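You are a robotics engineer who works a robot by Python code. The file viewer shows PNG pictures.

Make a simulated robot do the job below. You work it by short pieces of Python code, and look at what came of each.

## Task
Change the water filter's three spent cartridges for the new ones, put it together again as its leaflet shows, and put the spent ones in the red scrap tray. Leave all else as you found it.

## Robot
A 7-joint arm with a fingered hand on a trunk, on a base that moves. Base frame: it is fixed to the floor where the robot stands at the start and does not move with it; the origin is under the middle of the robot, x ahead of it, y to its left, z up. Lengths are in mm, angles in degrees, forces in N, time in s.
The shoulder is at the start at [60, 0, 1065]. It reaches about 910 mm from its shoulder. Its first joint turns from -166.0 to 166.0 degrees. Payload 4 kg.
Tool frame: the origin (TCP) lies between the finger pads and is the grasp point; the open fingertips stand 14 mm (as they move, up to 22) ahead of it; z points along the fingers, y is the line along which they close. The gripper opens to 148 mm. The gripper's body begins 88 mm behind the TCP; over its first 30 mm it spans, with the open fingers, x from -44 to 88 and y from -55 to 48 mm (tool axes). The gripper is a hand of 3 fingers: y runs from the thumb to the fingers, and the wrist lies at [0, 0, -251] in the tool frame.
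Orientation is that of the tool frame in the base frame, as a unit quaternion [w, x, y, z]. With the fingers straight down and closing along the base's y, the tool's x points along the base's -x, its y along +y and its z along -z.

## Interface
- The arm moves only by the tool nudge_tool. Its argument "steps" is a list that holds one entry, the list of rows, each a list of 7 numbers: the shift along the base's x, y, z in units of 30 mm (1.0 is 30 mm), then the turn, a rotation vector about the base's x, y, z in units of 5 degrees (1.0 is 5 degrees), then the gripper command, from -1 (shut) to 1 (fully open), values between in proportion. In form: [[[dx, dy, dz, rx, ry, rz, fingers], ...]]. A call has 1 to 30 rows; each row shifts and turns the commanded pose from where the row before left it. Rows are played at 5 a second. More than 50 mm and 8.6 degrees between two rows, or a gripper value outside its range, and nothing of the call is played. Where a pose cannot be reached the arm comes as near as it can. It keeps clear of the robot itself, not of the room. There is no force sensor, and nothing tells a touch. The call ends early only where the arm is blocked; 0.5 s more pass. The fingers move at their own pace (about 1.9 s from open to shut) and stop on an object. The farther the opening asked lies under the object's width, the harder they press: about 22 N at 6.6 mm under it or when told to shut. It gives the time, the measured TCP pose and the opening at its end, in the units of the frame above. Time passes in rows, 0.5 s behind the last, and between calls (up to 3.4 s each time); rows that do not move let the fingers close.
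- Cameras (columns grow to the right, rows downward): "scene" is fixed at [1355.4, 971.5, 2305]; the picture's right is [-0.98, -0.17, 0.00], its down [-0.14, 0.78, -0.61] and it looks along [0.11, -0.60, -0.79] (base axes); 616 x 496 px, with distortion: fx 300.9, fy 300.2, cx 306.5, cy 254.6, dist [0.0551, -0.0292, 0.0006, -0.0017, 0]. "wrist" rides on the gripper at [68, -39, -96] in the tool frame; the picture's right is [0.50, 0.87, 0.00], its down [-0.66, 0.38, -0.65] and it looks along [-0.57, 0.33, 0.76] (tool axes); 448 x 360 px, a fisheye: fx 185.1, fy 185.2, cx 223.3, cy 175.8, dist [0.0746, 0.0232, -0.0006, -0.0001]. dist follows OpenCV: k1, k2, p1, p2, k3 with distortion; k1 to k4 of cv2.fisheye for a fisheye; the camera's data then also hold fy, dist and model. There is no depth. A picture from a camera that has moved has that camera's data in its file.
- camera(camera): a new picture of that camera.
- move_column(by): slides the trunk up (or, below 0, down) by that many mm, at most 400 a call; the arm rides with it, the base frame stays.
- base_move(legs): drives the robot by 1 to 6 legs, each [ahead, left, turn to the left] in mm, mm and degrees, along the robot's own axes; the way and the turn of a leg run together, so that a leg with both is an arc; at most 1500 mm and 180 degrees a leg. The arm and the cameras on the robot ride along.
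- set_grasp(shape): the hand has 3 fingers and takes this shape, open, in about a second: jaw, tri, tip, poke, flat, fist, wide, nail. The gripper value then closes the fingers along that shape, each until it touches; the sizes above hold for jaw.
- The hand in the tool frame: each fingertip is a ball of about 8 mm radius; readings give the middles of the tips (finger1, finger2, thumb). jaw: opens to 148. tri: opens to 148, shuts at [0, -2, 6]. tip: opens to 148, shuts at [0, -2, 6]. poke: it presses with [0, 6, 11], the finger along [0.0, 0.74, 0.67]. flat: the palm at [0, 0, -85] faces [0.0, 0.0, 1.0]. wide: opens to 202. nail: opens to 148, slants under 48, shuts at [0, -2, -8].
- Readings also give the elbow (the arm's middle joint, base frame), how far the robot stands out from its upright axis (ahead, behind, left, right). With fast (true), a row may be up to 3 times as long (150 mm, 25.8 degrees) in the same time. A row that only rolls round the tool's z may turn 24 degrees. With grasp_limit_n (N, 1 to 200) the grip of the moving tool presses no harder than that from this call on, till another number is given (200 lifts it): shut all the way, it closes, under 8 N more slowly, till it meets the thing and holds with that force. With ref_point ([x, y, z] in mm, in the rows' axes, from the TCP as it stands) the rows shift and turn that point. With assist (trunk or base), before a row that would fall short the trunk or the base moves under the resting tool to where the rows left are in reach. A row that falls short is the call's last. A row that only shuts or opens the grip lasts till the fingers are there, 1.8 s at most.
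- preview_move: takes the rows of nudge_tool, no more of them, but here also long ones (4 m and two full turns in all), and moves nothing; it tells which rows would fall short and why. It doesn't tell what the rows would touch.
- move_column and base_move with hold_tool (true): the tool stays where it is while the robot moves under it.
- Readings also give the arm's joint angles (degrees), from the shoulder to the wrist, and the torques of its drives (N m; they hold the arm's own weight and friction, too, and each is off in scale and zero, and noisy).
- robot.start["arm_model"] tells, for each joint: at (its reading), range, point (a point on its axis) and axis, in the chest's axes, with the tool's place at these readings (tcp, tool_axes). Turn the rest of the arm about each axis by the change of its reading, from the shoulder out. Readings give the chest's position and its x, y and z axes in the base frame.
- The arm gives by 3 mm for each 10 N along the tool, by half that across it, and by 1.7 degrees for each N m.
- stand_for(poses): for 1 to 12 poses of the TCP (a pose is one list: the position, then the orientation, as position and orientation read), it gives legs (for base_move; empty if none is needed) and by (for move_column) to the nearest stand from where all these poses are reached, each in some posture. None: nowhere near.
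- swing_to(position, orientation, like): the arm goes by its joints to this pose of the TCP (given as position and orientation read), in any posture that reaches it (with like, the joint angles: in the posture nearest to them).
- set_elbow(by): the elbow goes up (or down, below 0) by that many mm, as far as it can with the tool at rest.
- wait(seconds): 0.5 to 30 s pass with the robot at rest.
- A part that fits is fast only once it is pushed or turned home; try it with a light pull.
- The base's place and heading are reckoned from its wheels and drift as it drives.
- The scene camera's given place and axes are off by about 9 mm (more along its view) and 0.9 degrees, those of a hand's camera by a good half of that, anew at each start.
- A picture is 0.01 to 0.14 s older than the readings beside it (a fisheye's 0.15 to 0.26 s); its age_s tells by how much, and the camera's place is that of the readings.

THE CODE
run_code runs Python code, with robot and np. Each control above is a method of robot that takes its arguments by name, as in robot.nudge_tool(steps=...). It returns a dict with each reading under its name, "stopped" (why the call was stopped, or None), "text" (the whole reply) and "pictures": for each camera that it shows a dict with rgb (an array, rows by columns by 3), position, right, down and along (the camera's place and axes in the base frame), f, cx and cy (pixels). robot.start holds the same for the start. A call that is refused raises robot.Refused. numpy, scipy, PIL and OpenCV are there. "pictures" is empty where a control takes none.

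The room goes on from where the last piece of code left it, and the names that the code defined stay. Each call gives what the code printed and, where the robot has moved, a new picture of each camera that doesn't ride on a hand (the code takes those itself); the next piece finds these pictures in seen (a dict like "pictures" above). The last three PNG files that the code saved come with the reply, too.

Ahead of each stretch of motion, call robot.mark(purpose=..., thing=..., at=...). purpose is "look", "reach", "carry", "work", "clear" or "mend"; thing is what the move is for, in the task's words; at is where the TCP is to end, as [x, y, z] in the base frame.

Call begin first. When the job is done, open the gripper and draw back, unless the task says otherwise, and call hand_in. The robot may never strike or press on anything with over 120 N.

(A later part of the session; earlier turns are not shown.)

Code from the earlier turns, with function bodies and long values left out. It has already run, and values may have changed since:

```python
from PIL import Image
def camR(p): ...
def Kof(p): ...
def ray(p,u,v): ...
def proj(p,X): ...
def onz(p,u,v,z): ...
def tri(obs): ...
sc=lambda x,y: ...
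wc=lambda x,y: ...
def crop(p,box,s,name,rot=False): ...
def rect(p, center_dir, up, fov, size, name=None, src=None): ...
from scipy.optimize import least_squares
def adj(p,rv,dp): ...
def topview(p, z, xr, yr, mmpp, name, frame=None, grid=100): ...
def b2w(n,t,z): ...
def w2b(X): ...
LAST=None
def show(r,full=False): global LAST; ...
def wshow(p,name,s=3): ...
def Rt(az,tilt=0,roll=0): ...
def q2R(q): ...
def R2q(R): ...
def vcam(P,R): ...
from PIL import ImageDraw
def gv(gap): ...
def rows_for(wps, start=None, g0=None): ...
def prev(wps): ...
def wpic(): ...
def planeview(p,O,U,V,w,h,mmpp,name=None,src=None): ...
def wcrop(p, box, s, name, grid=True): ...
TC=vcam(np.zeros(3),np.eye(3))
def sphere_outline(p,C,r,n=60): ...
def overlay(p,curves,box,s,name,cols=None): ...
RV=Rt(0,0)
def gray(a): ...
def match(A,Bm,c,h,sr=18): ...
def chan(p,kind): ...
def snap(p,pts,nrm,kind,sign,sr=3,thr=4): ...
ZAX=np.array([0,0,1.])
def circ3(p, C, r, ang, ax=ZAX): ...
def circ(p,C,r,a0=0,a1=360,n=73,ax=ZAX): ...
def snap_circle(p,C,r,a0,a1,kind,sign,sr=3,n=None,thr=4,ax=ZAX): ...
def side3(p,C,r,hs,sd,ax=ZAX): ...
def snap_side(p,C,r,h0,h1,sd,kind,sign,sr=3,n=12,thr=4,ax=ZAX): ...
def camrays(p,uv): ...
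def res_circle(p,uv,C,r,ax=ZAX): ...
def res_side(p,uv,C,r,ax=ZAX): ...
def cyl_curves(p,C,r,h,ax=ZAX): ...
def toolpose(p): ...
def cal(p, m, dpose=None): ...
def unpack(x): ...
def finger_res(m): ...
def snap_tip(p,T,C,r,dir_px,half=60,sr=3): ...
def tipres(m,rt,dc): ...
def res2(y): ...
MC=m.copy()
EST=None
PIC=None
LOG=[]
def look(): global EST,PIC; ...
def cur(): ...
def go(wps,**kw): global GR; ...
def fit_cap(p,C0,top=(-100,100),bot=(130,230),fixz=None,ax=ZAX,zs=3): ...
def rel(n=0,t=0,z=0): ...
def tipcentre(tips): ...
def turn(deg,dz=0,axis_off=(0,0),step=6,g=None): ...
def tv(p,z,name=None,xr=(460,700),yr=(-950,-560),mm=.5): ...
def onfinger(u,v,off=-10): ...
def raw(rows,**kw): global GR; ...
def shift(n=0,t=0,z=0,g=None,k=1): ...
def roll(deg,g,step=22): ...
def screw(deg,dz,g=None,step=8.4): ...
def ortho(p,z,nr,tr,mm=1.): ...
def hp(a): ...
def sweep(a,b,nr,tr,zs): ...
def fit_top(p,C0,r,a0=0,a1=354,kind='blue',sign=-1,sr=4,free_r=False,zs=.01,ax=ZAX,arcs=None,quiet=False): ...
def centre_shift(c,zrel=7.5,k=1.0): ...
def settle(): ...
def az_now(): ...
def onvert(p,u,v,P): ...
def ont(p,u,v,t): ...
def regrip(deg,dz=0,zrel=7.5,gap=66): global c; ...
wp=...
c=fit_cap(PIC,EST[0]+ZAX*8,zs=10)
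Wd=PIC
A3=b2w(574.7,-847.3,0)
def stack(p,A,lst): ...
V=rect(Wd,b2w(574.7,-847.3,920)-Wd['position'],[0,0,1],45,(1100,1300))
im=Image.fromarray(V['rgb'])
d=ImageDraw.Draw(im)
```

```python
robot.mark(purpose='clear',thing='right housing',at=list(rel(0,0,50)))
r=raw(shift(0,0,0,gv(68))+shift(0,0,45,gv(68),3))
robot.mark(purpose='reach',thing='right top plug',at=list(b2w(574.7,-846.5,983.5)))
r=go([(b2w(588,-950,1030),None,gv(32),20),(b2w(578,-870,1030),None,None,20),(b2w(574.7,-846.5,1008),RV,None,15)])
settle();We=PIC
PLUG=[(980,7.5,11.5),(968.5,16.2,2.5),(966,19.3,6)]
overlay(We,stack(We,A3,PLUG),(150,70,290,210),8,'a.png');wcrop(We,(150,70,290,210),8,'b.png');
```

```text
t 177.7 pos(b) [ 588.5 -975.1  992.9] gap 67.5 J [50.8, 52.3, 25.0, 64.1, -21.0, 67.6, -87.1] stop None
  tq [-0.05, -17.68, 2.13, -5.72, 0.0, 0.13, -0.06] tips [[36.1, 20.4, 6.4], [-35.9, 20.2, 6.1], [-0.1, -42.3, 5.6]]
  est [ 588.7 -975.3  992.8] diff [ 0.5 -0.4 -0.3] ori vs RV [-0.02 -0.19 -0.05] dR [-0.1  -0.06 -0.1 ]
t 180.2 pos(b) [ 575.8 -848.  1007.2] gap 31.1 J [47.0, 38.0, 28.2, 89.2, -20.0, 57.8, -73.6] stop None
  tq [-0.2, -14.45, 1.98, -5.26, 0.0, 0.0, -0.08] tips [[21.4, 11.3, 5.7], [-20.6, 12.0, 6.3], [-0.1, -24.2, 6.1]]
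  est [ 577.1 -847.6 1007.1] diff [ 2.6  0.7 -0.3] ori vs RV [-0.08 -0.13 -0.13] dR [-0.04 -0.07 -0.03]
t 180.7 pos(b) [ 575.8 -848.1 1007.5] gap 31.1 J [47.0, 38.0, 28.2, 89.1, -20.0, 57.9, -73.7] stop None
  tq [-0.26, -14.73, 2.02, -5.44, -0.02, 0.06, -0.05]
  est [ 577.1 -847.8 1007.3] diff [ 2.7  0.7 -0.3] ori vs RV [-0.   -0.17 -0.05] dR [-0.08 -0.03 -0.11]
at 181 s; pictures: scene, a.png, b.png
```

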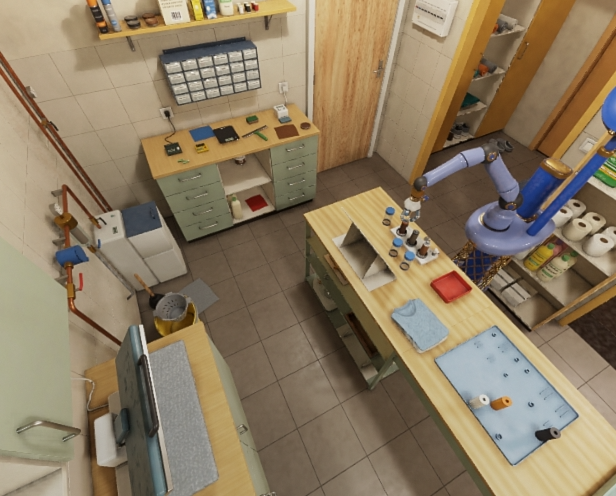

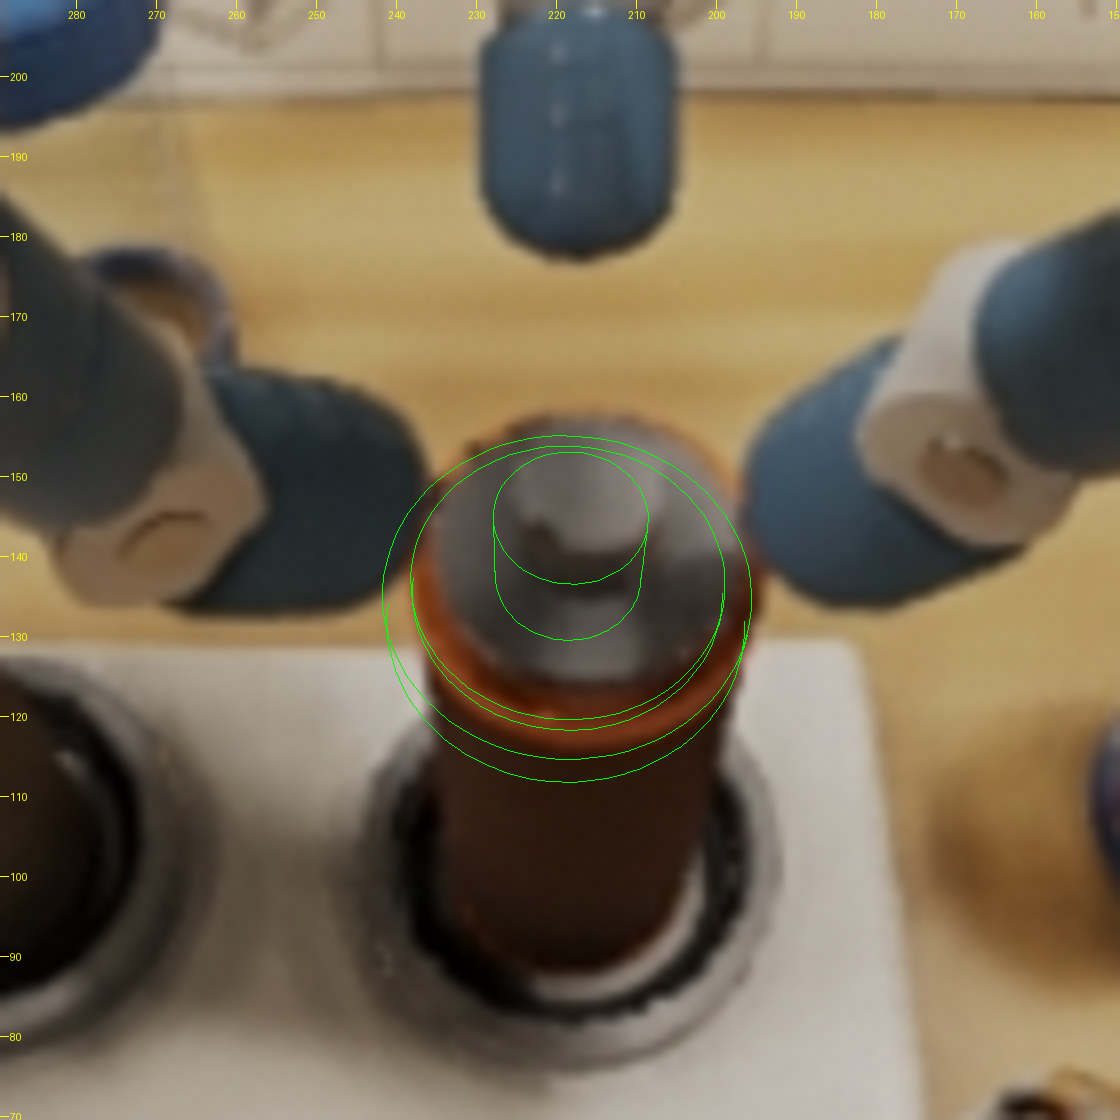

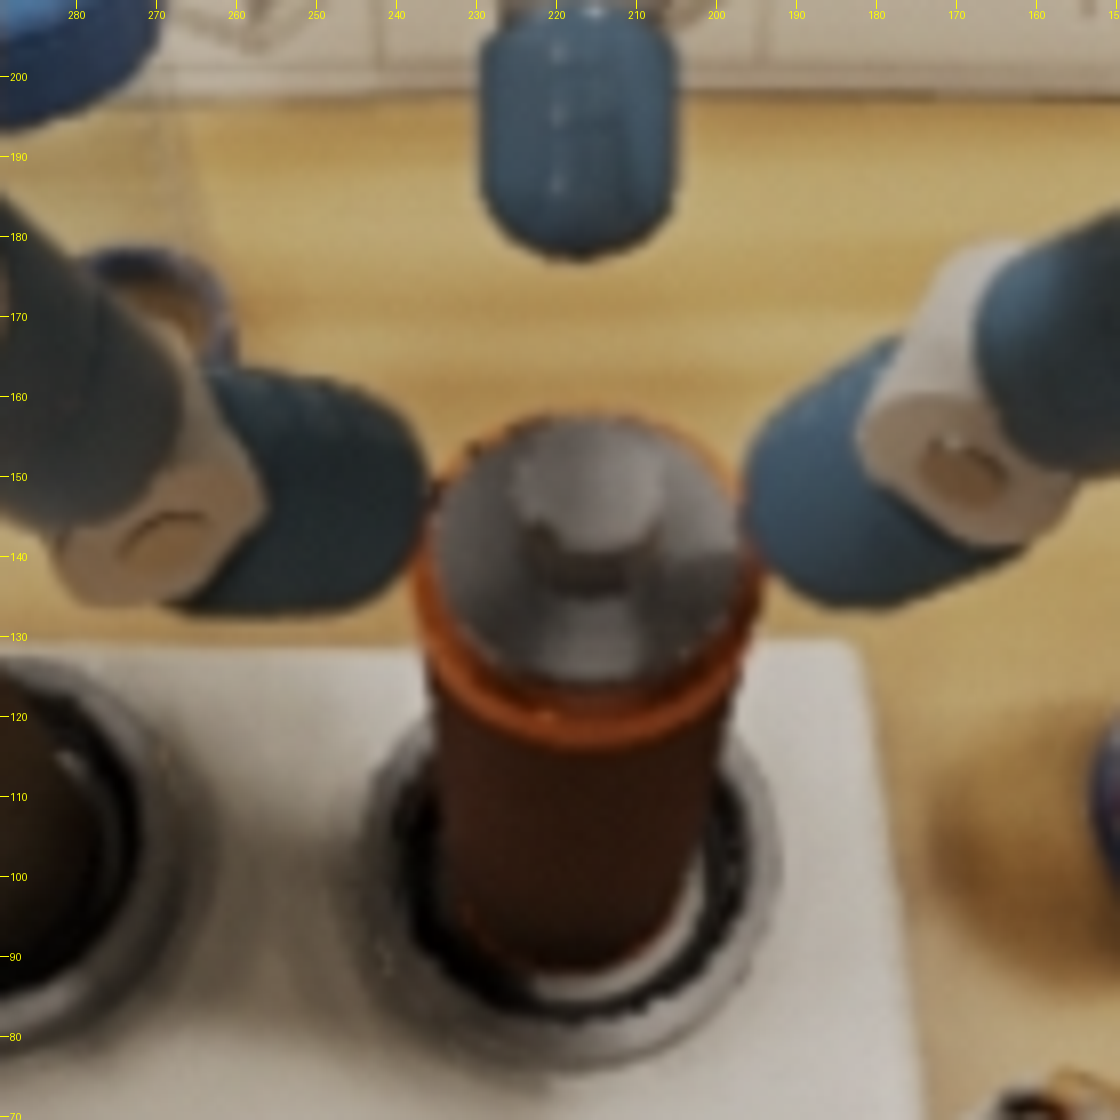

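```python
def fit_model(views,specs,params,priors,poses_sig=(0.2,1.2),iters=4,sr0=4,verbose=True,fixed_views=()):
    # specs: list of (view idx, kind 'c'/'s', fn(P)->(C,r), range args, channel, sign)
    names=list(params);x=np.r_[[params[k] for k in names],np.zeros(6*len(views))];nP=len(names)
    def unp(x):
        P=dict(zip(names,x[:nP]));V=[adj(v,x[nP+6*i:nP+6*i+3],x[nP+6*i+3:nP+6*i+6]) for i,v in enumerate(views)];return P,V
    for it in range(iters):
        P,V=unp(x);E=[];sr=sr0 if it==0 else(2 if it==1 else 1.4)
        for vi,kind,fn,a,ch,sg in specs:
            g=fn(P);C,r_=g[:2];ax=g[2] if len(g)>2 else ZAX
            uv=snap_circle(V[vi],C,r_,a[0],a[1],ch,sg,sr,ax=ax,thr=2.5) if kind=='c' else snap_side(V[vi],C,r_,a[0],a[1],a[2],ch,sg,sr,ax=ax,thr=2.5)
            E.append(uv)
        def res(x):
            P,V=unp(x);out=[]
            for (vi,kind,fn,a,ch,sg),uv in zip(specs,E):
                if len(uv)==0: continue
                g=fn(P);out.append((res_circle if kind=='c' else res_side)(V[vi],uv,g[0],g[1],g[2] if len(g)>2 else ZAX)/.5)
            out.append([(P[k]-m)/s for k,(m,s) in priors.items()])
            d=x[nP:].reshape(-1,6);w=np.array([1e-3 if i in fixed_views else 1 for i in range(len(views))])[:,None]
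            out+=[(d[:,:3]/poses_sig[0]/w).ravel(),(d[:,3:]/poses_sig[1]/w).ravel()]
            return np.concatenate(out)
        o=least_squares(res,x,loss='soft_l1');x=o.x
    P,V=unp(x);sd=np.sqrt(np.diag(np.linalg.pinv(o.jac.T@o.jac)))
    if verbose: print({k:(round(float(P[k]),2),round(float(s),2)) for k,s in zip(names,sd)},'rms',np.std(o.fun).round(2),[len(e) for e in E]);print([np.r_[d[:3],w2b(d[3:])].round(2).tolist() for d in x[nP:].reshape(-1,6)])
    return P,V,E
pt=lambda P,z:b2w(P['n'],P['t'],z)
f_knob=lambda P:(pt(P,P['zk']),P['rk']);f_kb=lambda P:(pt(P,P['zd']),P['rk']);f_disc=lambda P:(pt(P,P['zd']),P['rd']);f_top=lambda P:(pt(P,P['zt']),P['re']);f_eb=lambda P:(pt(P,P['zt']-P['he']),P['re']);f_body=lambda P:(pt(P,P['zt']),P['rb'])
par=dict(n=577.5,t=-849,zk=980,zd=969,zt=966.5,he=6,rk=7.3,rd=15.6,re=18.6,rb=18.2)
sp=[(0,'c',f_knob,(-90,90),'rgb',0),(0,'c',f_kb,(120,240),'rgb',0),(0,'s',f_knob,(-8,-2,1),'rgb',0),(0,'s',f_knob,(-8,-2,-1),'rgb',0),(0,'c',f_disc,(40,100),'blue',-1),(0,'c',f_disc,(-100,-40),'blue',-1),(0,'c',f_disc,(130,230),'gray',-1),(0,'c',f_top,(60,100),'rgb',0),(0,'c',f_top,(-100,-60),'rgb',0),(0,'c',f_eb,(120,240),'gray',-1),(0,'s',f_body,(-70,-12,1),'gray',1),(0,'s',f_body,(-70,-12,-1),'gray',1),
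    (1,'c',f_kb,(140,220),'gray',1),(1,'c',f_disc,(-110,110),'blue',-1),(1,'c',f_eb,(130,230),'gray',-1),(1,'c',f_top,(90,120),'rgb',0),(1,'c',f_top,(-120,-90),'rgb',0),(1,'s',f_body,(-45,-14,1),'gray',1),(1,'s',f_body,(-45,-14,-1),'gray',1)]
P,V,E=fit_model([Wd,We],sp,par,{'zt':(966,10)},sr0=3)
def showfit(V,E,sp,vi,curves,box,s,name):
    pts=[u[None] for e,q in zip(E,sp) if q[0]==vi for u in e]
    im=overlay(V[vi],curves,box,s,None);d=ImageDraw.Draw(im)
    for u in pts:
        x,y=(box[2]-u[0,0]-.5)*s,(box[3]-u[0,1]-.5)*s;d.ellipse([x-1.5,y-1.5,x+1.5,y+1.5],fill='red')
    im.save(name)
def plugcurves(p,P): return stack(p,pt(P,0),[(P['zk'],P['rk'],P['zk']-P['zd']),(P['zd'],P['rd'],P['zd']-P['zt']),(P['zt'],P['re'],P['he'])])
showfit(V,E,sp,0,plugcurves(V[0],P),(330,100,440,210),9,'a.png');showfit(V,E,sp,1,plugcurves(V[1],P),(170,85,260,175),11,'b.png')
print('rel',w2b(pt(P,P['zd'])-V[1]['position']+We['position']-We['tcp']))
```

```text
{'n': (576.28, 1.63), 't': (-848.97, 1.42), 'zk': (981.12, 1.68), 'zd': (970.35, 1.81), 'zt': (967.3, 1.89), 'he': (5.79, 0.42), 'rk': (7.18, 0.13), 'rd': (15.7, 0.24), 're': (18.85, 0.31), 'rb': (18.58, 0.29)} rms 0.41 [30, 20, 12, 12, 10, 10, 16, 6, 6, 20, 11, 12, 12, 34, 16, 5, 5, 12, 12]
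[[-0.05, 0.08, -0.05, 1.06, -0.13, 0.29], [0.11, 0.14, -0.0, -1.06, 0.13, -0.31]]
rel [  0.19256546  -1.33030636 -36.67064006]
at 181 s; pictures: a.png, b.png
```

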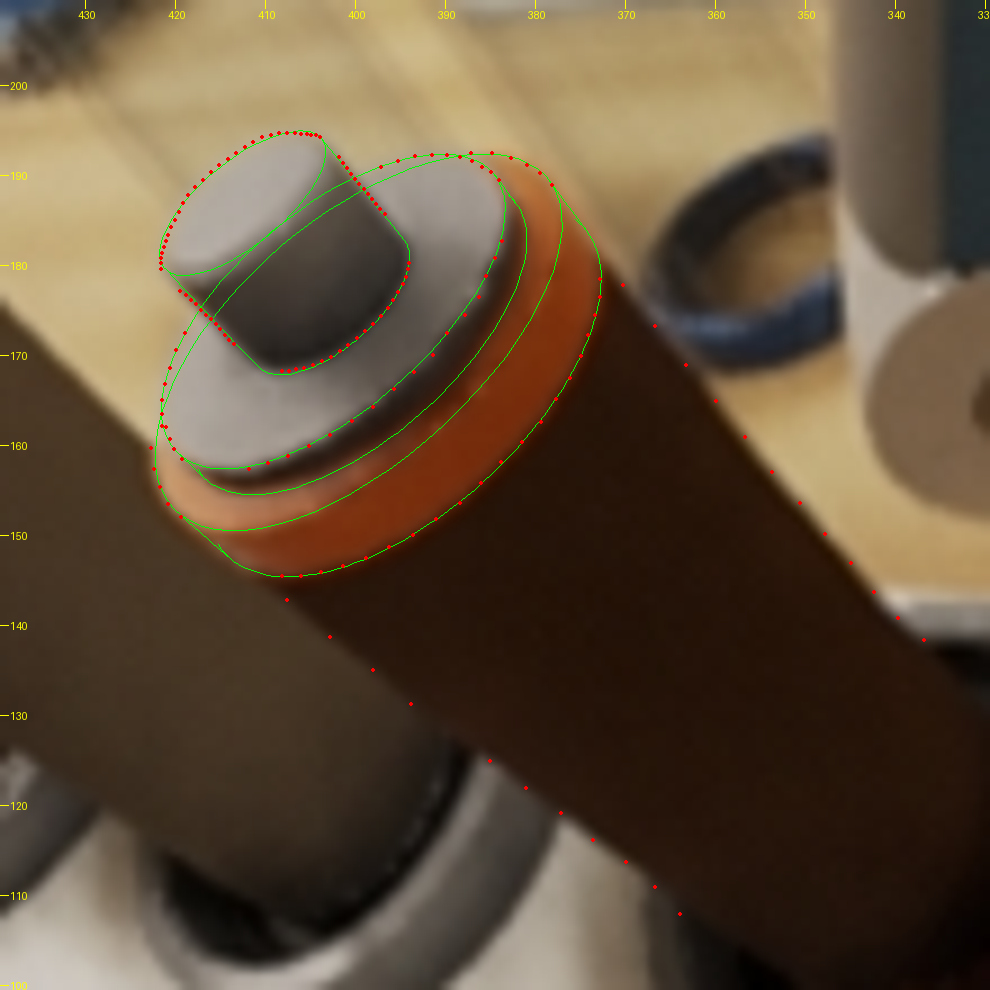

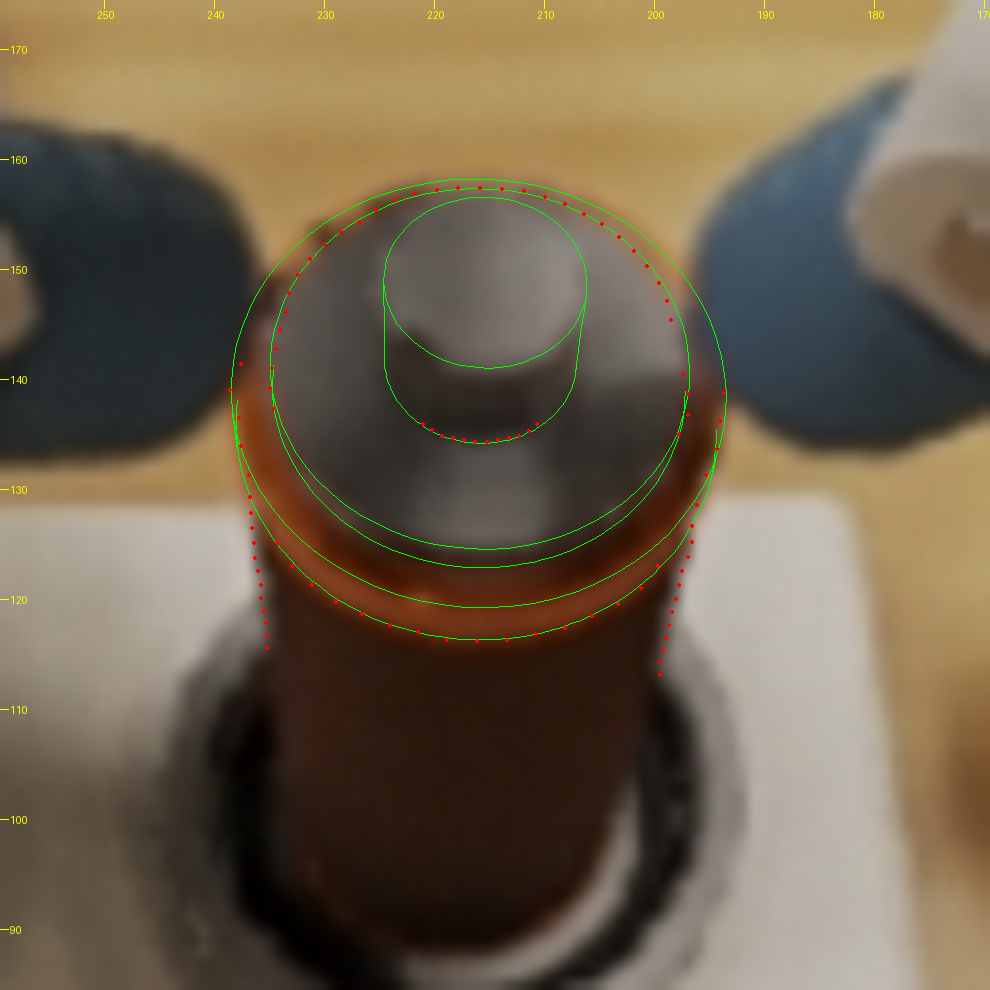

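```python
PD=dict(hk=10.8,hd=3.05,he=5.8,rk=7.18,rd=15.7,re=18.85,rb=18.58)
r=raw(shift(-.2,-1.2,-10,gv(26),1)+shift(0,0,-12.6,gv(26),3));settle();Wf=PIC
def plug_at(p,C): return stack(p,C,[(C[2]+PD['hk'],PD['rk'],PD['hk']),(C[2],PD['rd'],PD['hd']),(C[2]-PD['hd'],PD['re'],PD['he'])])
overlay(Wf,plug_at(Wf,EST[0]+b2w(0,0,-14.1)),(160,100,280,210),9,'a.png');
```

```text
t 181.9 pos(b) [ 575.4 -849.3  988.5] gap 25.1 J [46.6, 39.7, 27.4, 89.8, -20.7, 55.5, -73.4] stop None
  tq [0.51, -11.5, 1.14, -3.41, -0.2, 0.01, -0.08] tips [[15.1, 8.5, 4.7], [-17.6, 11.4, 6.1], [0.2, -21.4, 6.4]]
  est [ 576.  -849.3  987.5] diff [ 1.4 -0.  -2. ] ori vs RV [ 0.09 -0.19  0.  ] dR [-0.08  0.06  0.01]
t 182.4 pos(b) [ 575.4 -849.6  988.9] gap 25.7 J [46.7, 39.7, 27.5, 89.7, -20.6, 55.7, -73.4] stop None
  tq [0.23, -11.12, 1.07, -2.76, -0.13, 0.07, -0.08]
  est [ 575.5 -849.3  988.9] diff [0.1 0.6 0.1] ori vs RV [ 0.15 -0.17 -0.07] dR [-0.09 -0.08  0.09]
at 182 s; pictures: scene, a.png
```

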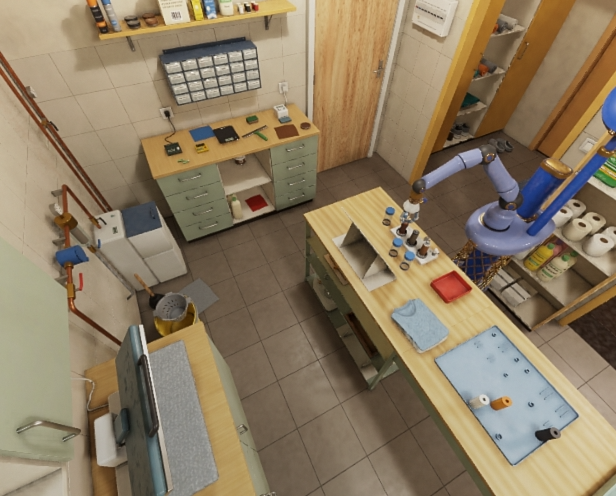

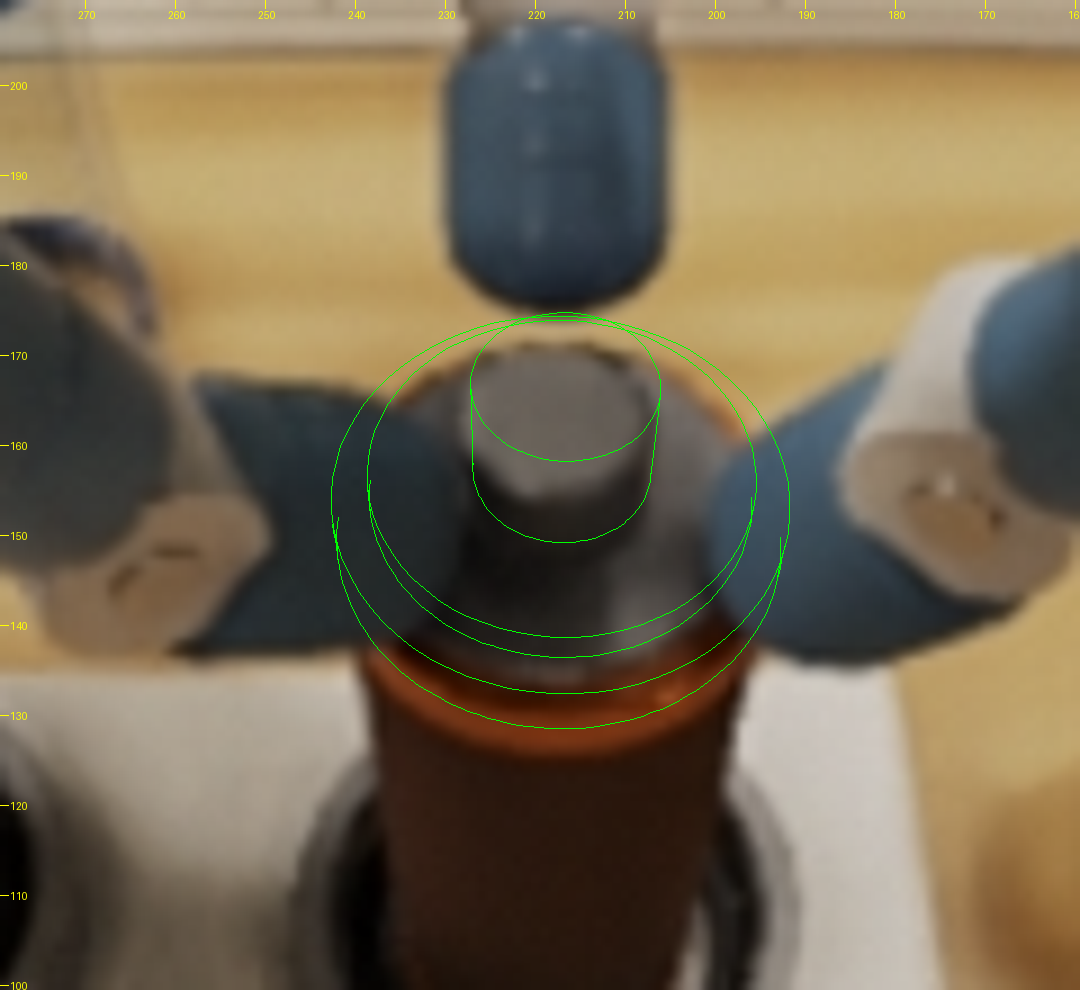

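```python
def fit_plug(p,C0,zs=2,sr0=4,arcs=None,verbose=True):
    b=w2b(C0);g=lambda dz,r_:(lambda P:(b2w(P['n'],P['t'],P['z']+dz),r_))
    sp=[(0,'c',g(-PD['hd']-PD['he'],PD['re']),(135,225),'rgb',0),(0,'s',g(-PD['hd'],PD['rb']),(-45,-18,1),'rgb',0),(0,'s',g(-PD['hd'],PD['rb']),(-45,-18,-1),'rgb',0),(0,'c',g(0,PD['rd']),arcs or (-45,45),'blue',-1)]
    P,V,E=fit_model([p],sp,dict(n=b[0],t=b[1],z=b[2]),{'z':(b[2],zs)},fixed_views=(0,),sr0=sr0,verbose=False)
    C=b2w(P['n'],P['t'],P['z']);print('plug',w2b(C).round(1),'rel',w2b(C-p['tcp']).round(1),[len(e) for e in E]);return C
Cp=fit_plug(Wf,EST[0]+b2w(0,0,-18.5))
overlay(Wf,plug_at(Wf,Cp)+[sphere_outline(cal(TC,MC),t,8) for t in Wf['tips']],(160,100,280,210),9,'a.png');
robot.mark(purpose='mend',thing='right top plug',at=list(rel(0,0,4)))
r=raw(shift(0,0,9,gv(30),2)+shift(0,0,0,None if False else gv(30),2));settle();print(LAST['fingertips'])
Cp=fit_plug(PIC,Cp)
overlay(PIC,plug_at(PIC,Cp)+[sphere_outline(cal(TC,MC),t,8) for t in PIC['tips']],(160,100,280,210),9,'b.png');
```

```text
plug [ 574.9 -849.3  971.8] rel [ -0.6   0.  -17.1] [15, 12, 12, 15]
t 183.6 pos(b) [ 574.5 -847.9  994. ] gap 28.8 J [46.8, 38.9, 27.6, 89.9, -20.4, 56.2, -73.5] stop None
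  tq [-0.33, -14.85, 2.01, -5.14, -0.03, 0.0, -0.03] tips [[19.6, 12.2, 6.0], [-19.1, 11.0, 5.8], [-0.7, -23.0, 6.2]]
  est [ 575.  -847.6  994.1] diff [1.1 0.7 0.2] ori vs RV [ 0.04 -0.11  0.01] dR [0.01 0.09 0.01]
t 184.1 pos(b) [ 574.5 -847.9  994. ] gap 28.7 J [46.8, 38.9, 27.6, 89.9, -20.4, 56.2, -73.5] stop None
  tq [-0.14, -14.84, 2.04, -5.18, -0.02, 0.03, -0.04]
  est [ 575.  -847.6  994.1] diff [1.1 0.7 0.2] ori vs RV [ 0.04 -0.11  0.01] dR [0.01 0.09 0.01]
[[20.1, 11.3, 6.9], [-19.1, 11.0, 5.8], [-0.7, -23.0, 6.2]]
plug [ 576.2 -848.7  970.3] rel [  1.2  -1.1 -23.8] [15, 12, 12, 15]
at 184 s; pictures: scene, a.png, b.png
```

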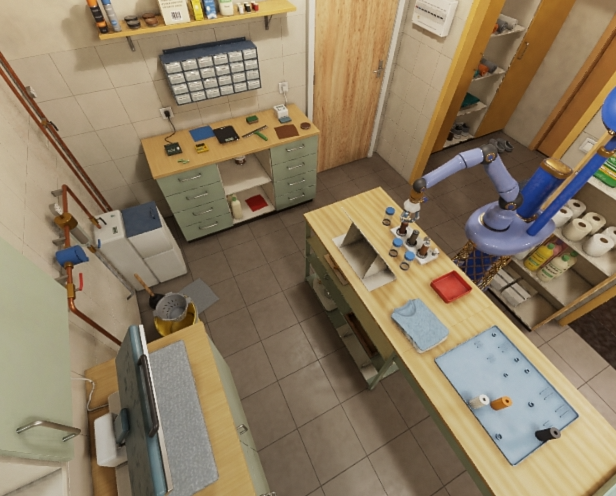

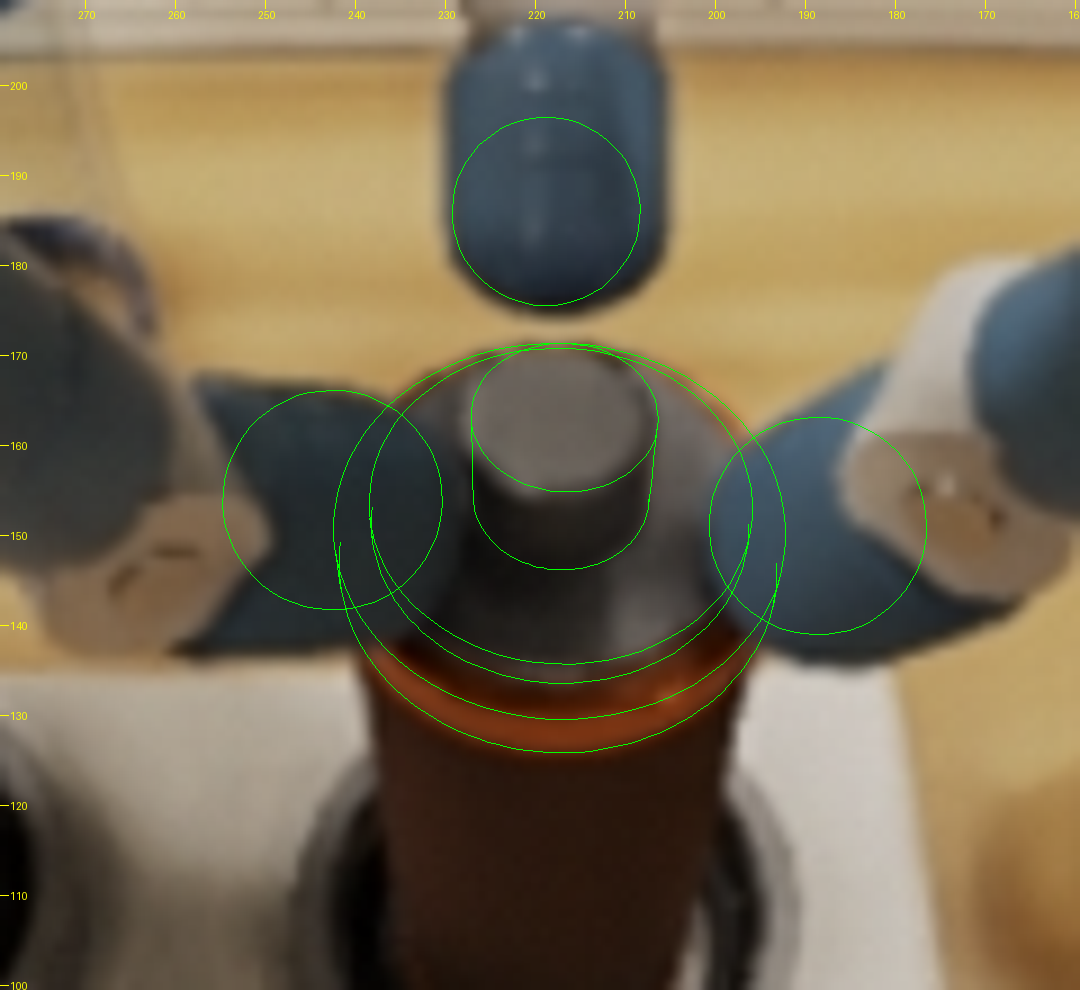

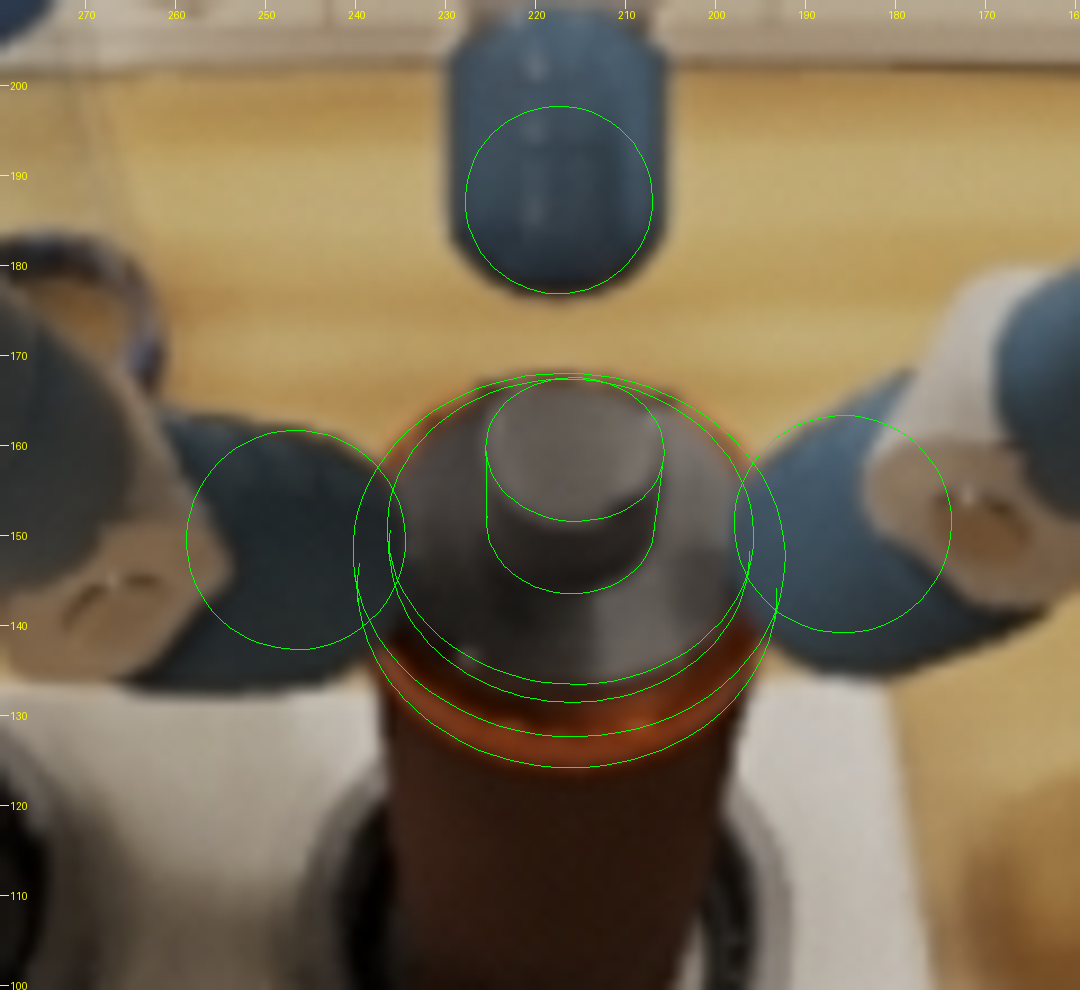

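```python
robot.mark(purpose='reach',thing='right top plug',at=list(rel(0.7,-.9,-9.5)))
r=raw(shift(.7,-.9,-9.5,None,3));settle();Cp=fit_plug(PIC,Cp)
if LAST['joint torques'][3]<-4.4:
    r=raw(shift(0,0,0,-1,4));settle();print(LAST['fingertips'],tipcentre(LAST['fingertips']))
overlay(PIC,plug_at(PIC,Cp),(160,100,280,210),9,'b.png');
```

```text
t 185.0 pos(b) [ 575.2 -848.   985. ] gap 29.1 J [46.5, 39.8, 27.2, 90.0, -20.8, 55.1, -73.2] stop None
  tq [-0.24, -15.22, 2.02, -4.69, -0.01, -0.06, 0.0] tips [[20.1, 11.3, 6.9], [-19.1, 11.0, 5.8], [-0.7, -23.0, 6.2]]
  est [ 575.7 -848.1  985.1] diff [ 1.1 -0.3  0.2] ori vs RV [ 0.04 -0.12 -0.01] dR [ 0.01  0.07 -0.03]
t 185.5 pos(b) [ 575.2 -848.   985.1] gap 29.1 J [46.5, 39.8, 27.2, 90.1, -20.8, 55.1, -73.2] stop None
  tq [-0.21, -14.85, 2.05, -4.93, 0.0, 0.03, -0.03]
  est [ 575.7 -848.2  985.2] diff [ 1.1 -0.3  0.1] ori vs RV [ 0.03 -0.13 -0.02] dR [-0.01  0.06 -0.04]
plug [ 576.3 -849.   970.3] rel [  0.5  -0.9 -14.9] [15, 12, 12, 15]
t 186.8 pos(b) [ 575.2 -848.3  985.8] gap 24.2 J [46.4, 39.8, 27.2, 90.0, -20.8, 55.2, -73.2] stop None
  tq [-0.26, -13.76, 1.83, -4.74, -0.02, 0.02, -0.03] tips [[17.6, 9.5, 6.0], [-16.1, 8.9, 6.2], [0.2, -18.8, 4.9]]
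  est [ 575.6 -848.6  985.7] diff [ 0.7 -0.6 -0.1] ori vs RV [-0.   -0.11 -0.05] dR [ 0.12 -0.03 -0.1 ]
t 187.3 pos(b) [ 575.2 -848.3  985.7] gap 24.1 J [46.4, 39.8, 27.2, 90.0, -20.8, 55.2, -73.2] stop None
  tq [-0.27, -13.88, 1.84, -4.52, -0.01, -0.02, -0.03]
  est [ 575.6 -848.6  985.7] diff [ 0.7 -0.6 -0. ] ori vs RV [-0.   -0.1  -0.05] dR [ 0.12 -0.01 -0.11]
[[17.6, 9.5, 6.0], [-16.1, 8.9, 6.2], [0.2, -18.8, 4.9]] (array([-0.7,  0.7, -0. ]), 19.1)
at 187 s; pictures: scene, b.png
```

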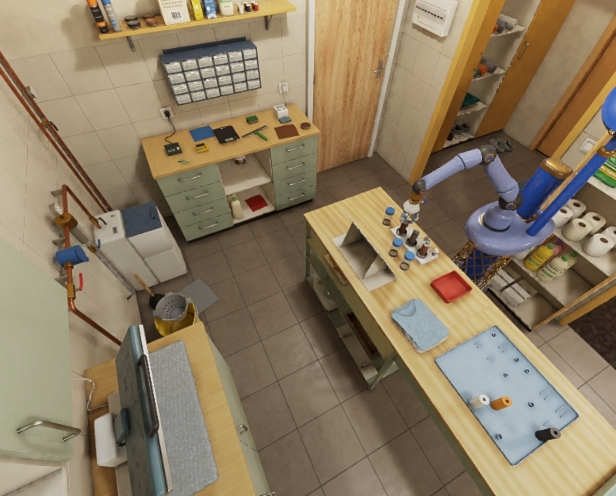

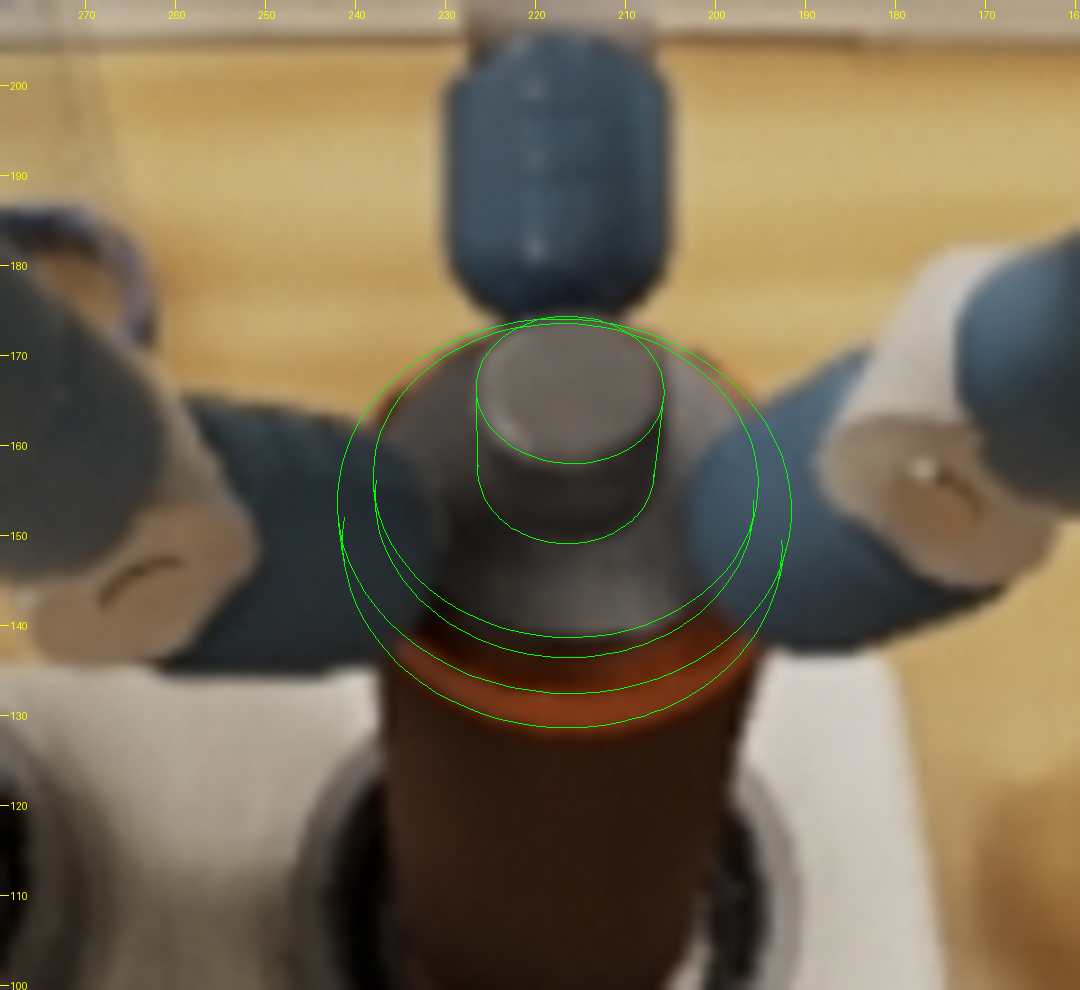

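```python
print(onfinger(264,146.5),onfinger(275,140),onfinger(231,151,0))
r=raw(shift(0,0,1.5,-1,1)+shift(0,0,0,-1,3));settle();print(LAST['fingertips'],tipcentre(LAST['fingertips']))
Cp=fit_plug(PIC,Cp,arcs=(-30,30))
overlay(PIC,plug_at(PIC,Cp),(160,100,280,210),9,'b.png');
```

```text
(np.float64(35.9), np.float64(-12.8)) (np.float64(42.6), np.float64(-11.4)) (np.float64(11.5), np.float64(14.1))
t 188.5 pos(b) [ 575.3 -848.3  986.1] gap 24.2 J [46.5, 39.7, 27.3, 90.0, -20.7, 55.2, -73.2] stop None
  tq [-0.28, -15.63, 2.21, -5.41, -0.03, 0.04, -0.04] tips [[17.6, 9.5, 6.0], [-16.1, 8.9, 6.2], [0.2, -18.8, 4.9]]
  est [ 575.7 -848.6  986.1] diff [ 0.7 -0.6 -0.1] ori vs RV [ 0.08 -0.16 -0.05] dR [ 0.09 -0.   -0.1 ]
t 189.0 pos(b) [ 575.3 -848.3  986.1] gap 24.1 J [46.5, 39.7, 27.3, 90.0, -20.7, 55.3, -73.2] stop None
  tq [-0.24, -15.35, 2.21, -5.48, -0.03, 0.03, -0.03]
  est [ 575.7 -848.6  986.1] diff [ 0.7 -0.6 -0.1] ori vs RV [ 0.08 -0.16 -0.05] dR [ 0.09  0.01 -0.1 ]
[[17.6, 9.5, 6.0], [-15.0, 9.7, 6.2], [0.2, -18.8, 4.9]] (array([-1. ,  0.7, -0. ]), 18.9)
plug [ 575.7 -849.7  970.7] rel [  0.   -1.1 -15.3] [15, 10, 12, 5]
at 189 s; pictures: scene, b.png
```

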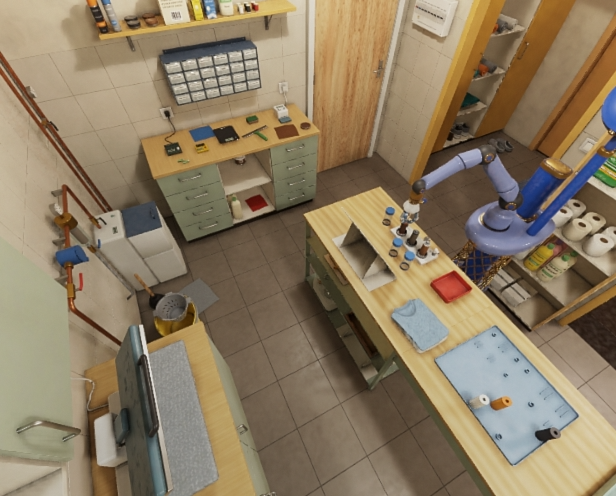

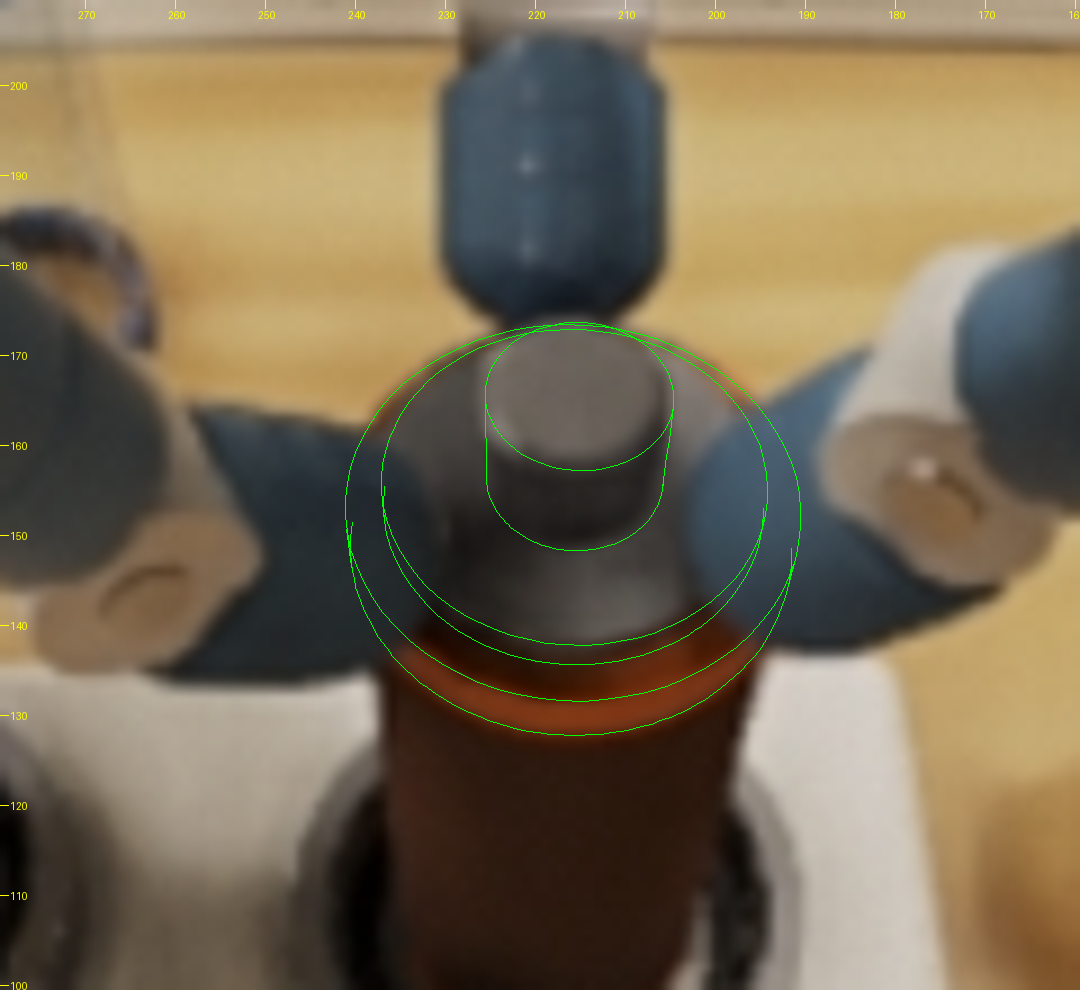

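```python
robot.mark(purpose='work',thing='right top plug',at=list(rel(0,0,25)))
Wg=PIC
r=raw(shift(0,0,6,-1,3));settle();print(LAST['fingertips'],tipcentre(LAST['fingertips']))
Image.fromarray(np.hstack([np.array(wcrop(w,(170,100,265,210),8,None)) for w in (Wg,PIC)])).save('a.png')
```

```text
t 190.0 pos(b) [ 574.6 -848.4  992.1] gap 23.4 J [46.7, 39.0, 27.5, 90.0, -20.4, 55.9, -73.5] stop None
  tq [-0.1, -14.52, 2.04, -5.17, -0.04, 0.08, -0.06] tips [[14.1, 7.7, 5.4], [-12.3, 8.3, 4.9], [0.2, -17.0, 4.1]]
  est [ 575.1 -848.3  992.4] diff [1.  0.1 0.6] ori vs RV [ 0.04 -0.17  0.  ] dR [ 0.02 -0.02 -0.  ]
t 190.5 pos(b) [ 574.8 -848.4  991.7] gap 23.4 J [46.7, 39.1, 27.5, 90.0, -20.4, 55.9, -73.5] stop None
  tq [-0.16, -14.75, 1.99, -5.22, -0.07, 0.1, -0.04]
  est [ 575.3 -848.3  992. ] diff [0.9 0.2 0.6] ori vs RV [ 0.06 -0.15  0.  ] dR [0.04 0.02 0.01]
[[14.1, 7.7, 5.4], [-12.3, 8.3, 4.9], [0.2, -17.0, 4.1]] (array([-1.1, -0.5, -0. ]), 16.0)
at 190 s; pictures: scene, a.png
```

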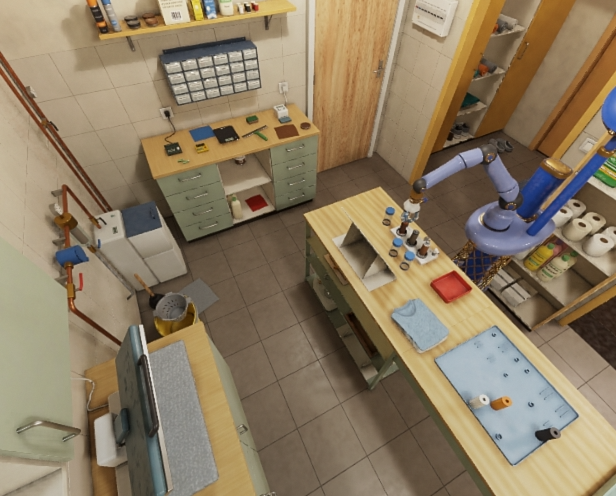

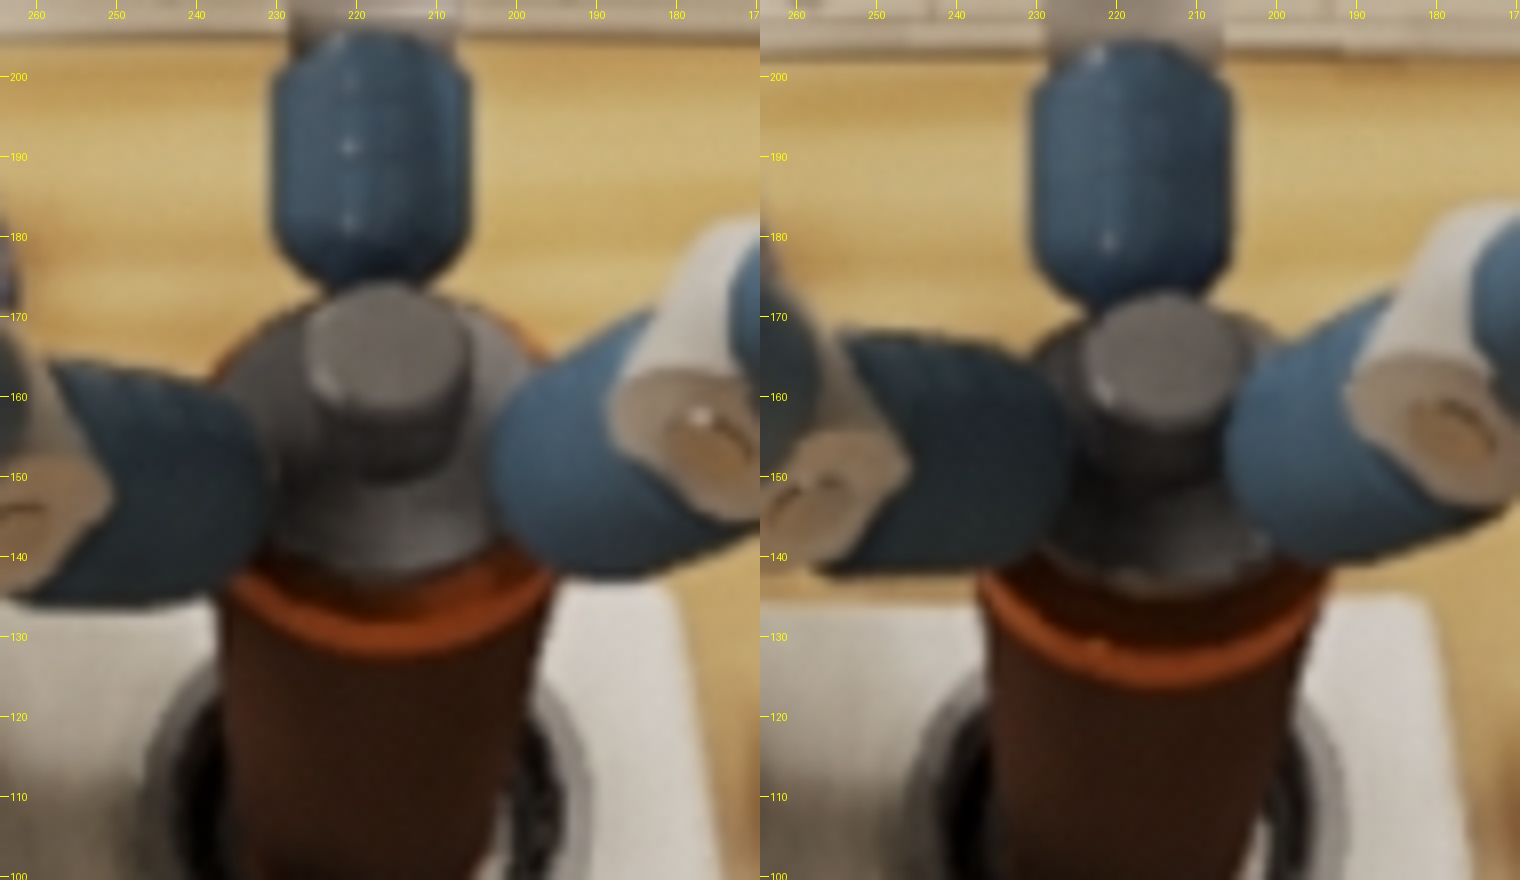

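```python
r=raw(shift(0,0,24,-1,4));settle();print(LAST['fingertips'],tipcentre(LAST['fingertips']));Wh=PIC
Image.fromarray(np.hstack([np.array(wcrop(w,(170,80,265,200),8,None)) for w in (LOG[-3],PIC)])).save('a.png')
crop(seen['scene'],(385,195,435,255),16,'c.png')
```

```text
t 191.6 pos(b) [ 575.  -848.1 1015.2] gap 23.4 J [47.1, 37.1, 28.1, 88.7, -19.3, 58.9, -74.3] stop None
  tq [0.0, -14.52, 2.09, -5.5, 0.01, 0.1, -0.07] tips [[14.1, 7.7, 5.4], [-12.3, 8.3, 4.9], [0.2, -17.0, 4.1]]
  est [ 575.2 -847.9 1015.9] diff [0.5 0.5 1.4] ori vs RV [-0.01 -0.23 -0.06] dR [ 0.03  0.05 -0.13]
t 192.1 pos(b) [ 574.9 -848.2 1014.8] gap 23.4 J [47.1, 37.2, 28.1, 88.7, -19.3, 58.9, -74.3] stop None
  tq [-0.2, -14.47, 2.0, -5.31, -0.04, 0.04, -0.02]
  est [ 575.1 -848.  1015.5] diff [0.5 0.4 1.4] ori vs RV [ 0.03 -0.15 -0.07] dR [-0.02  0.02 -0.14]
[[14.1, 7.7, 5.4], [-12.3, 8.3, 4.9], [0.2, -17.0, 4.1]] (array([-1.1, -0.5, -0. ]), 16.0)
at 192 s; pictures: scene, a.png, c.png
```

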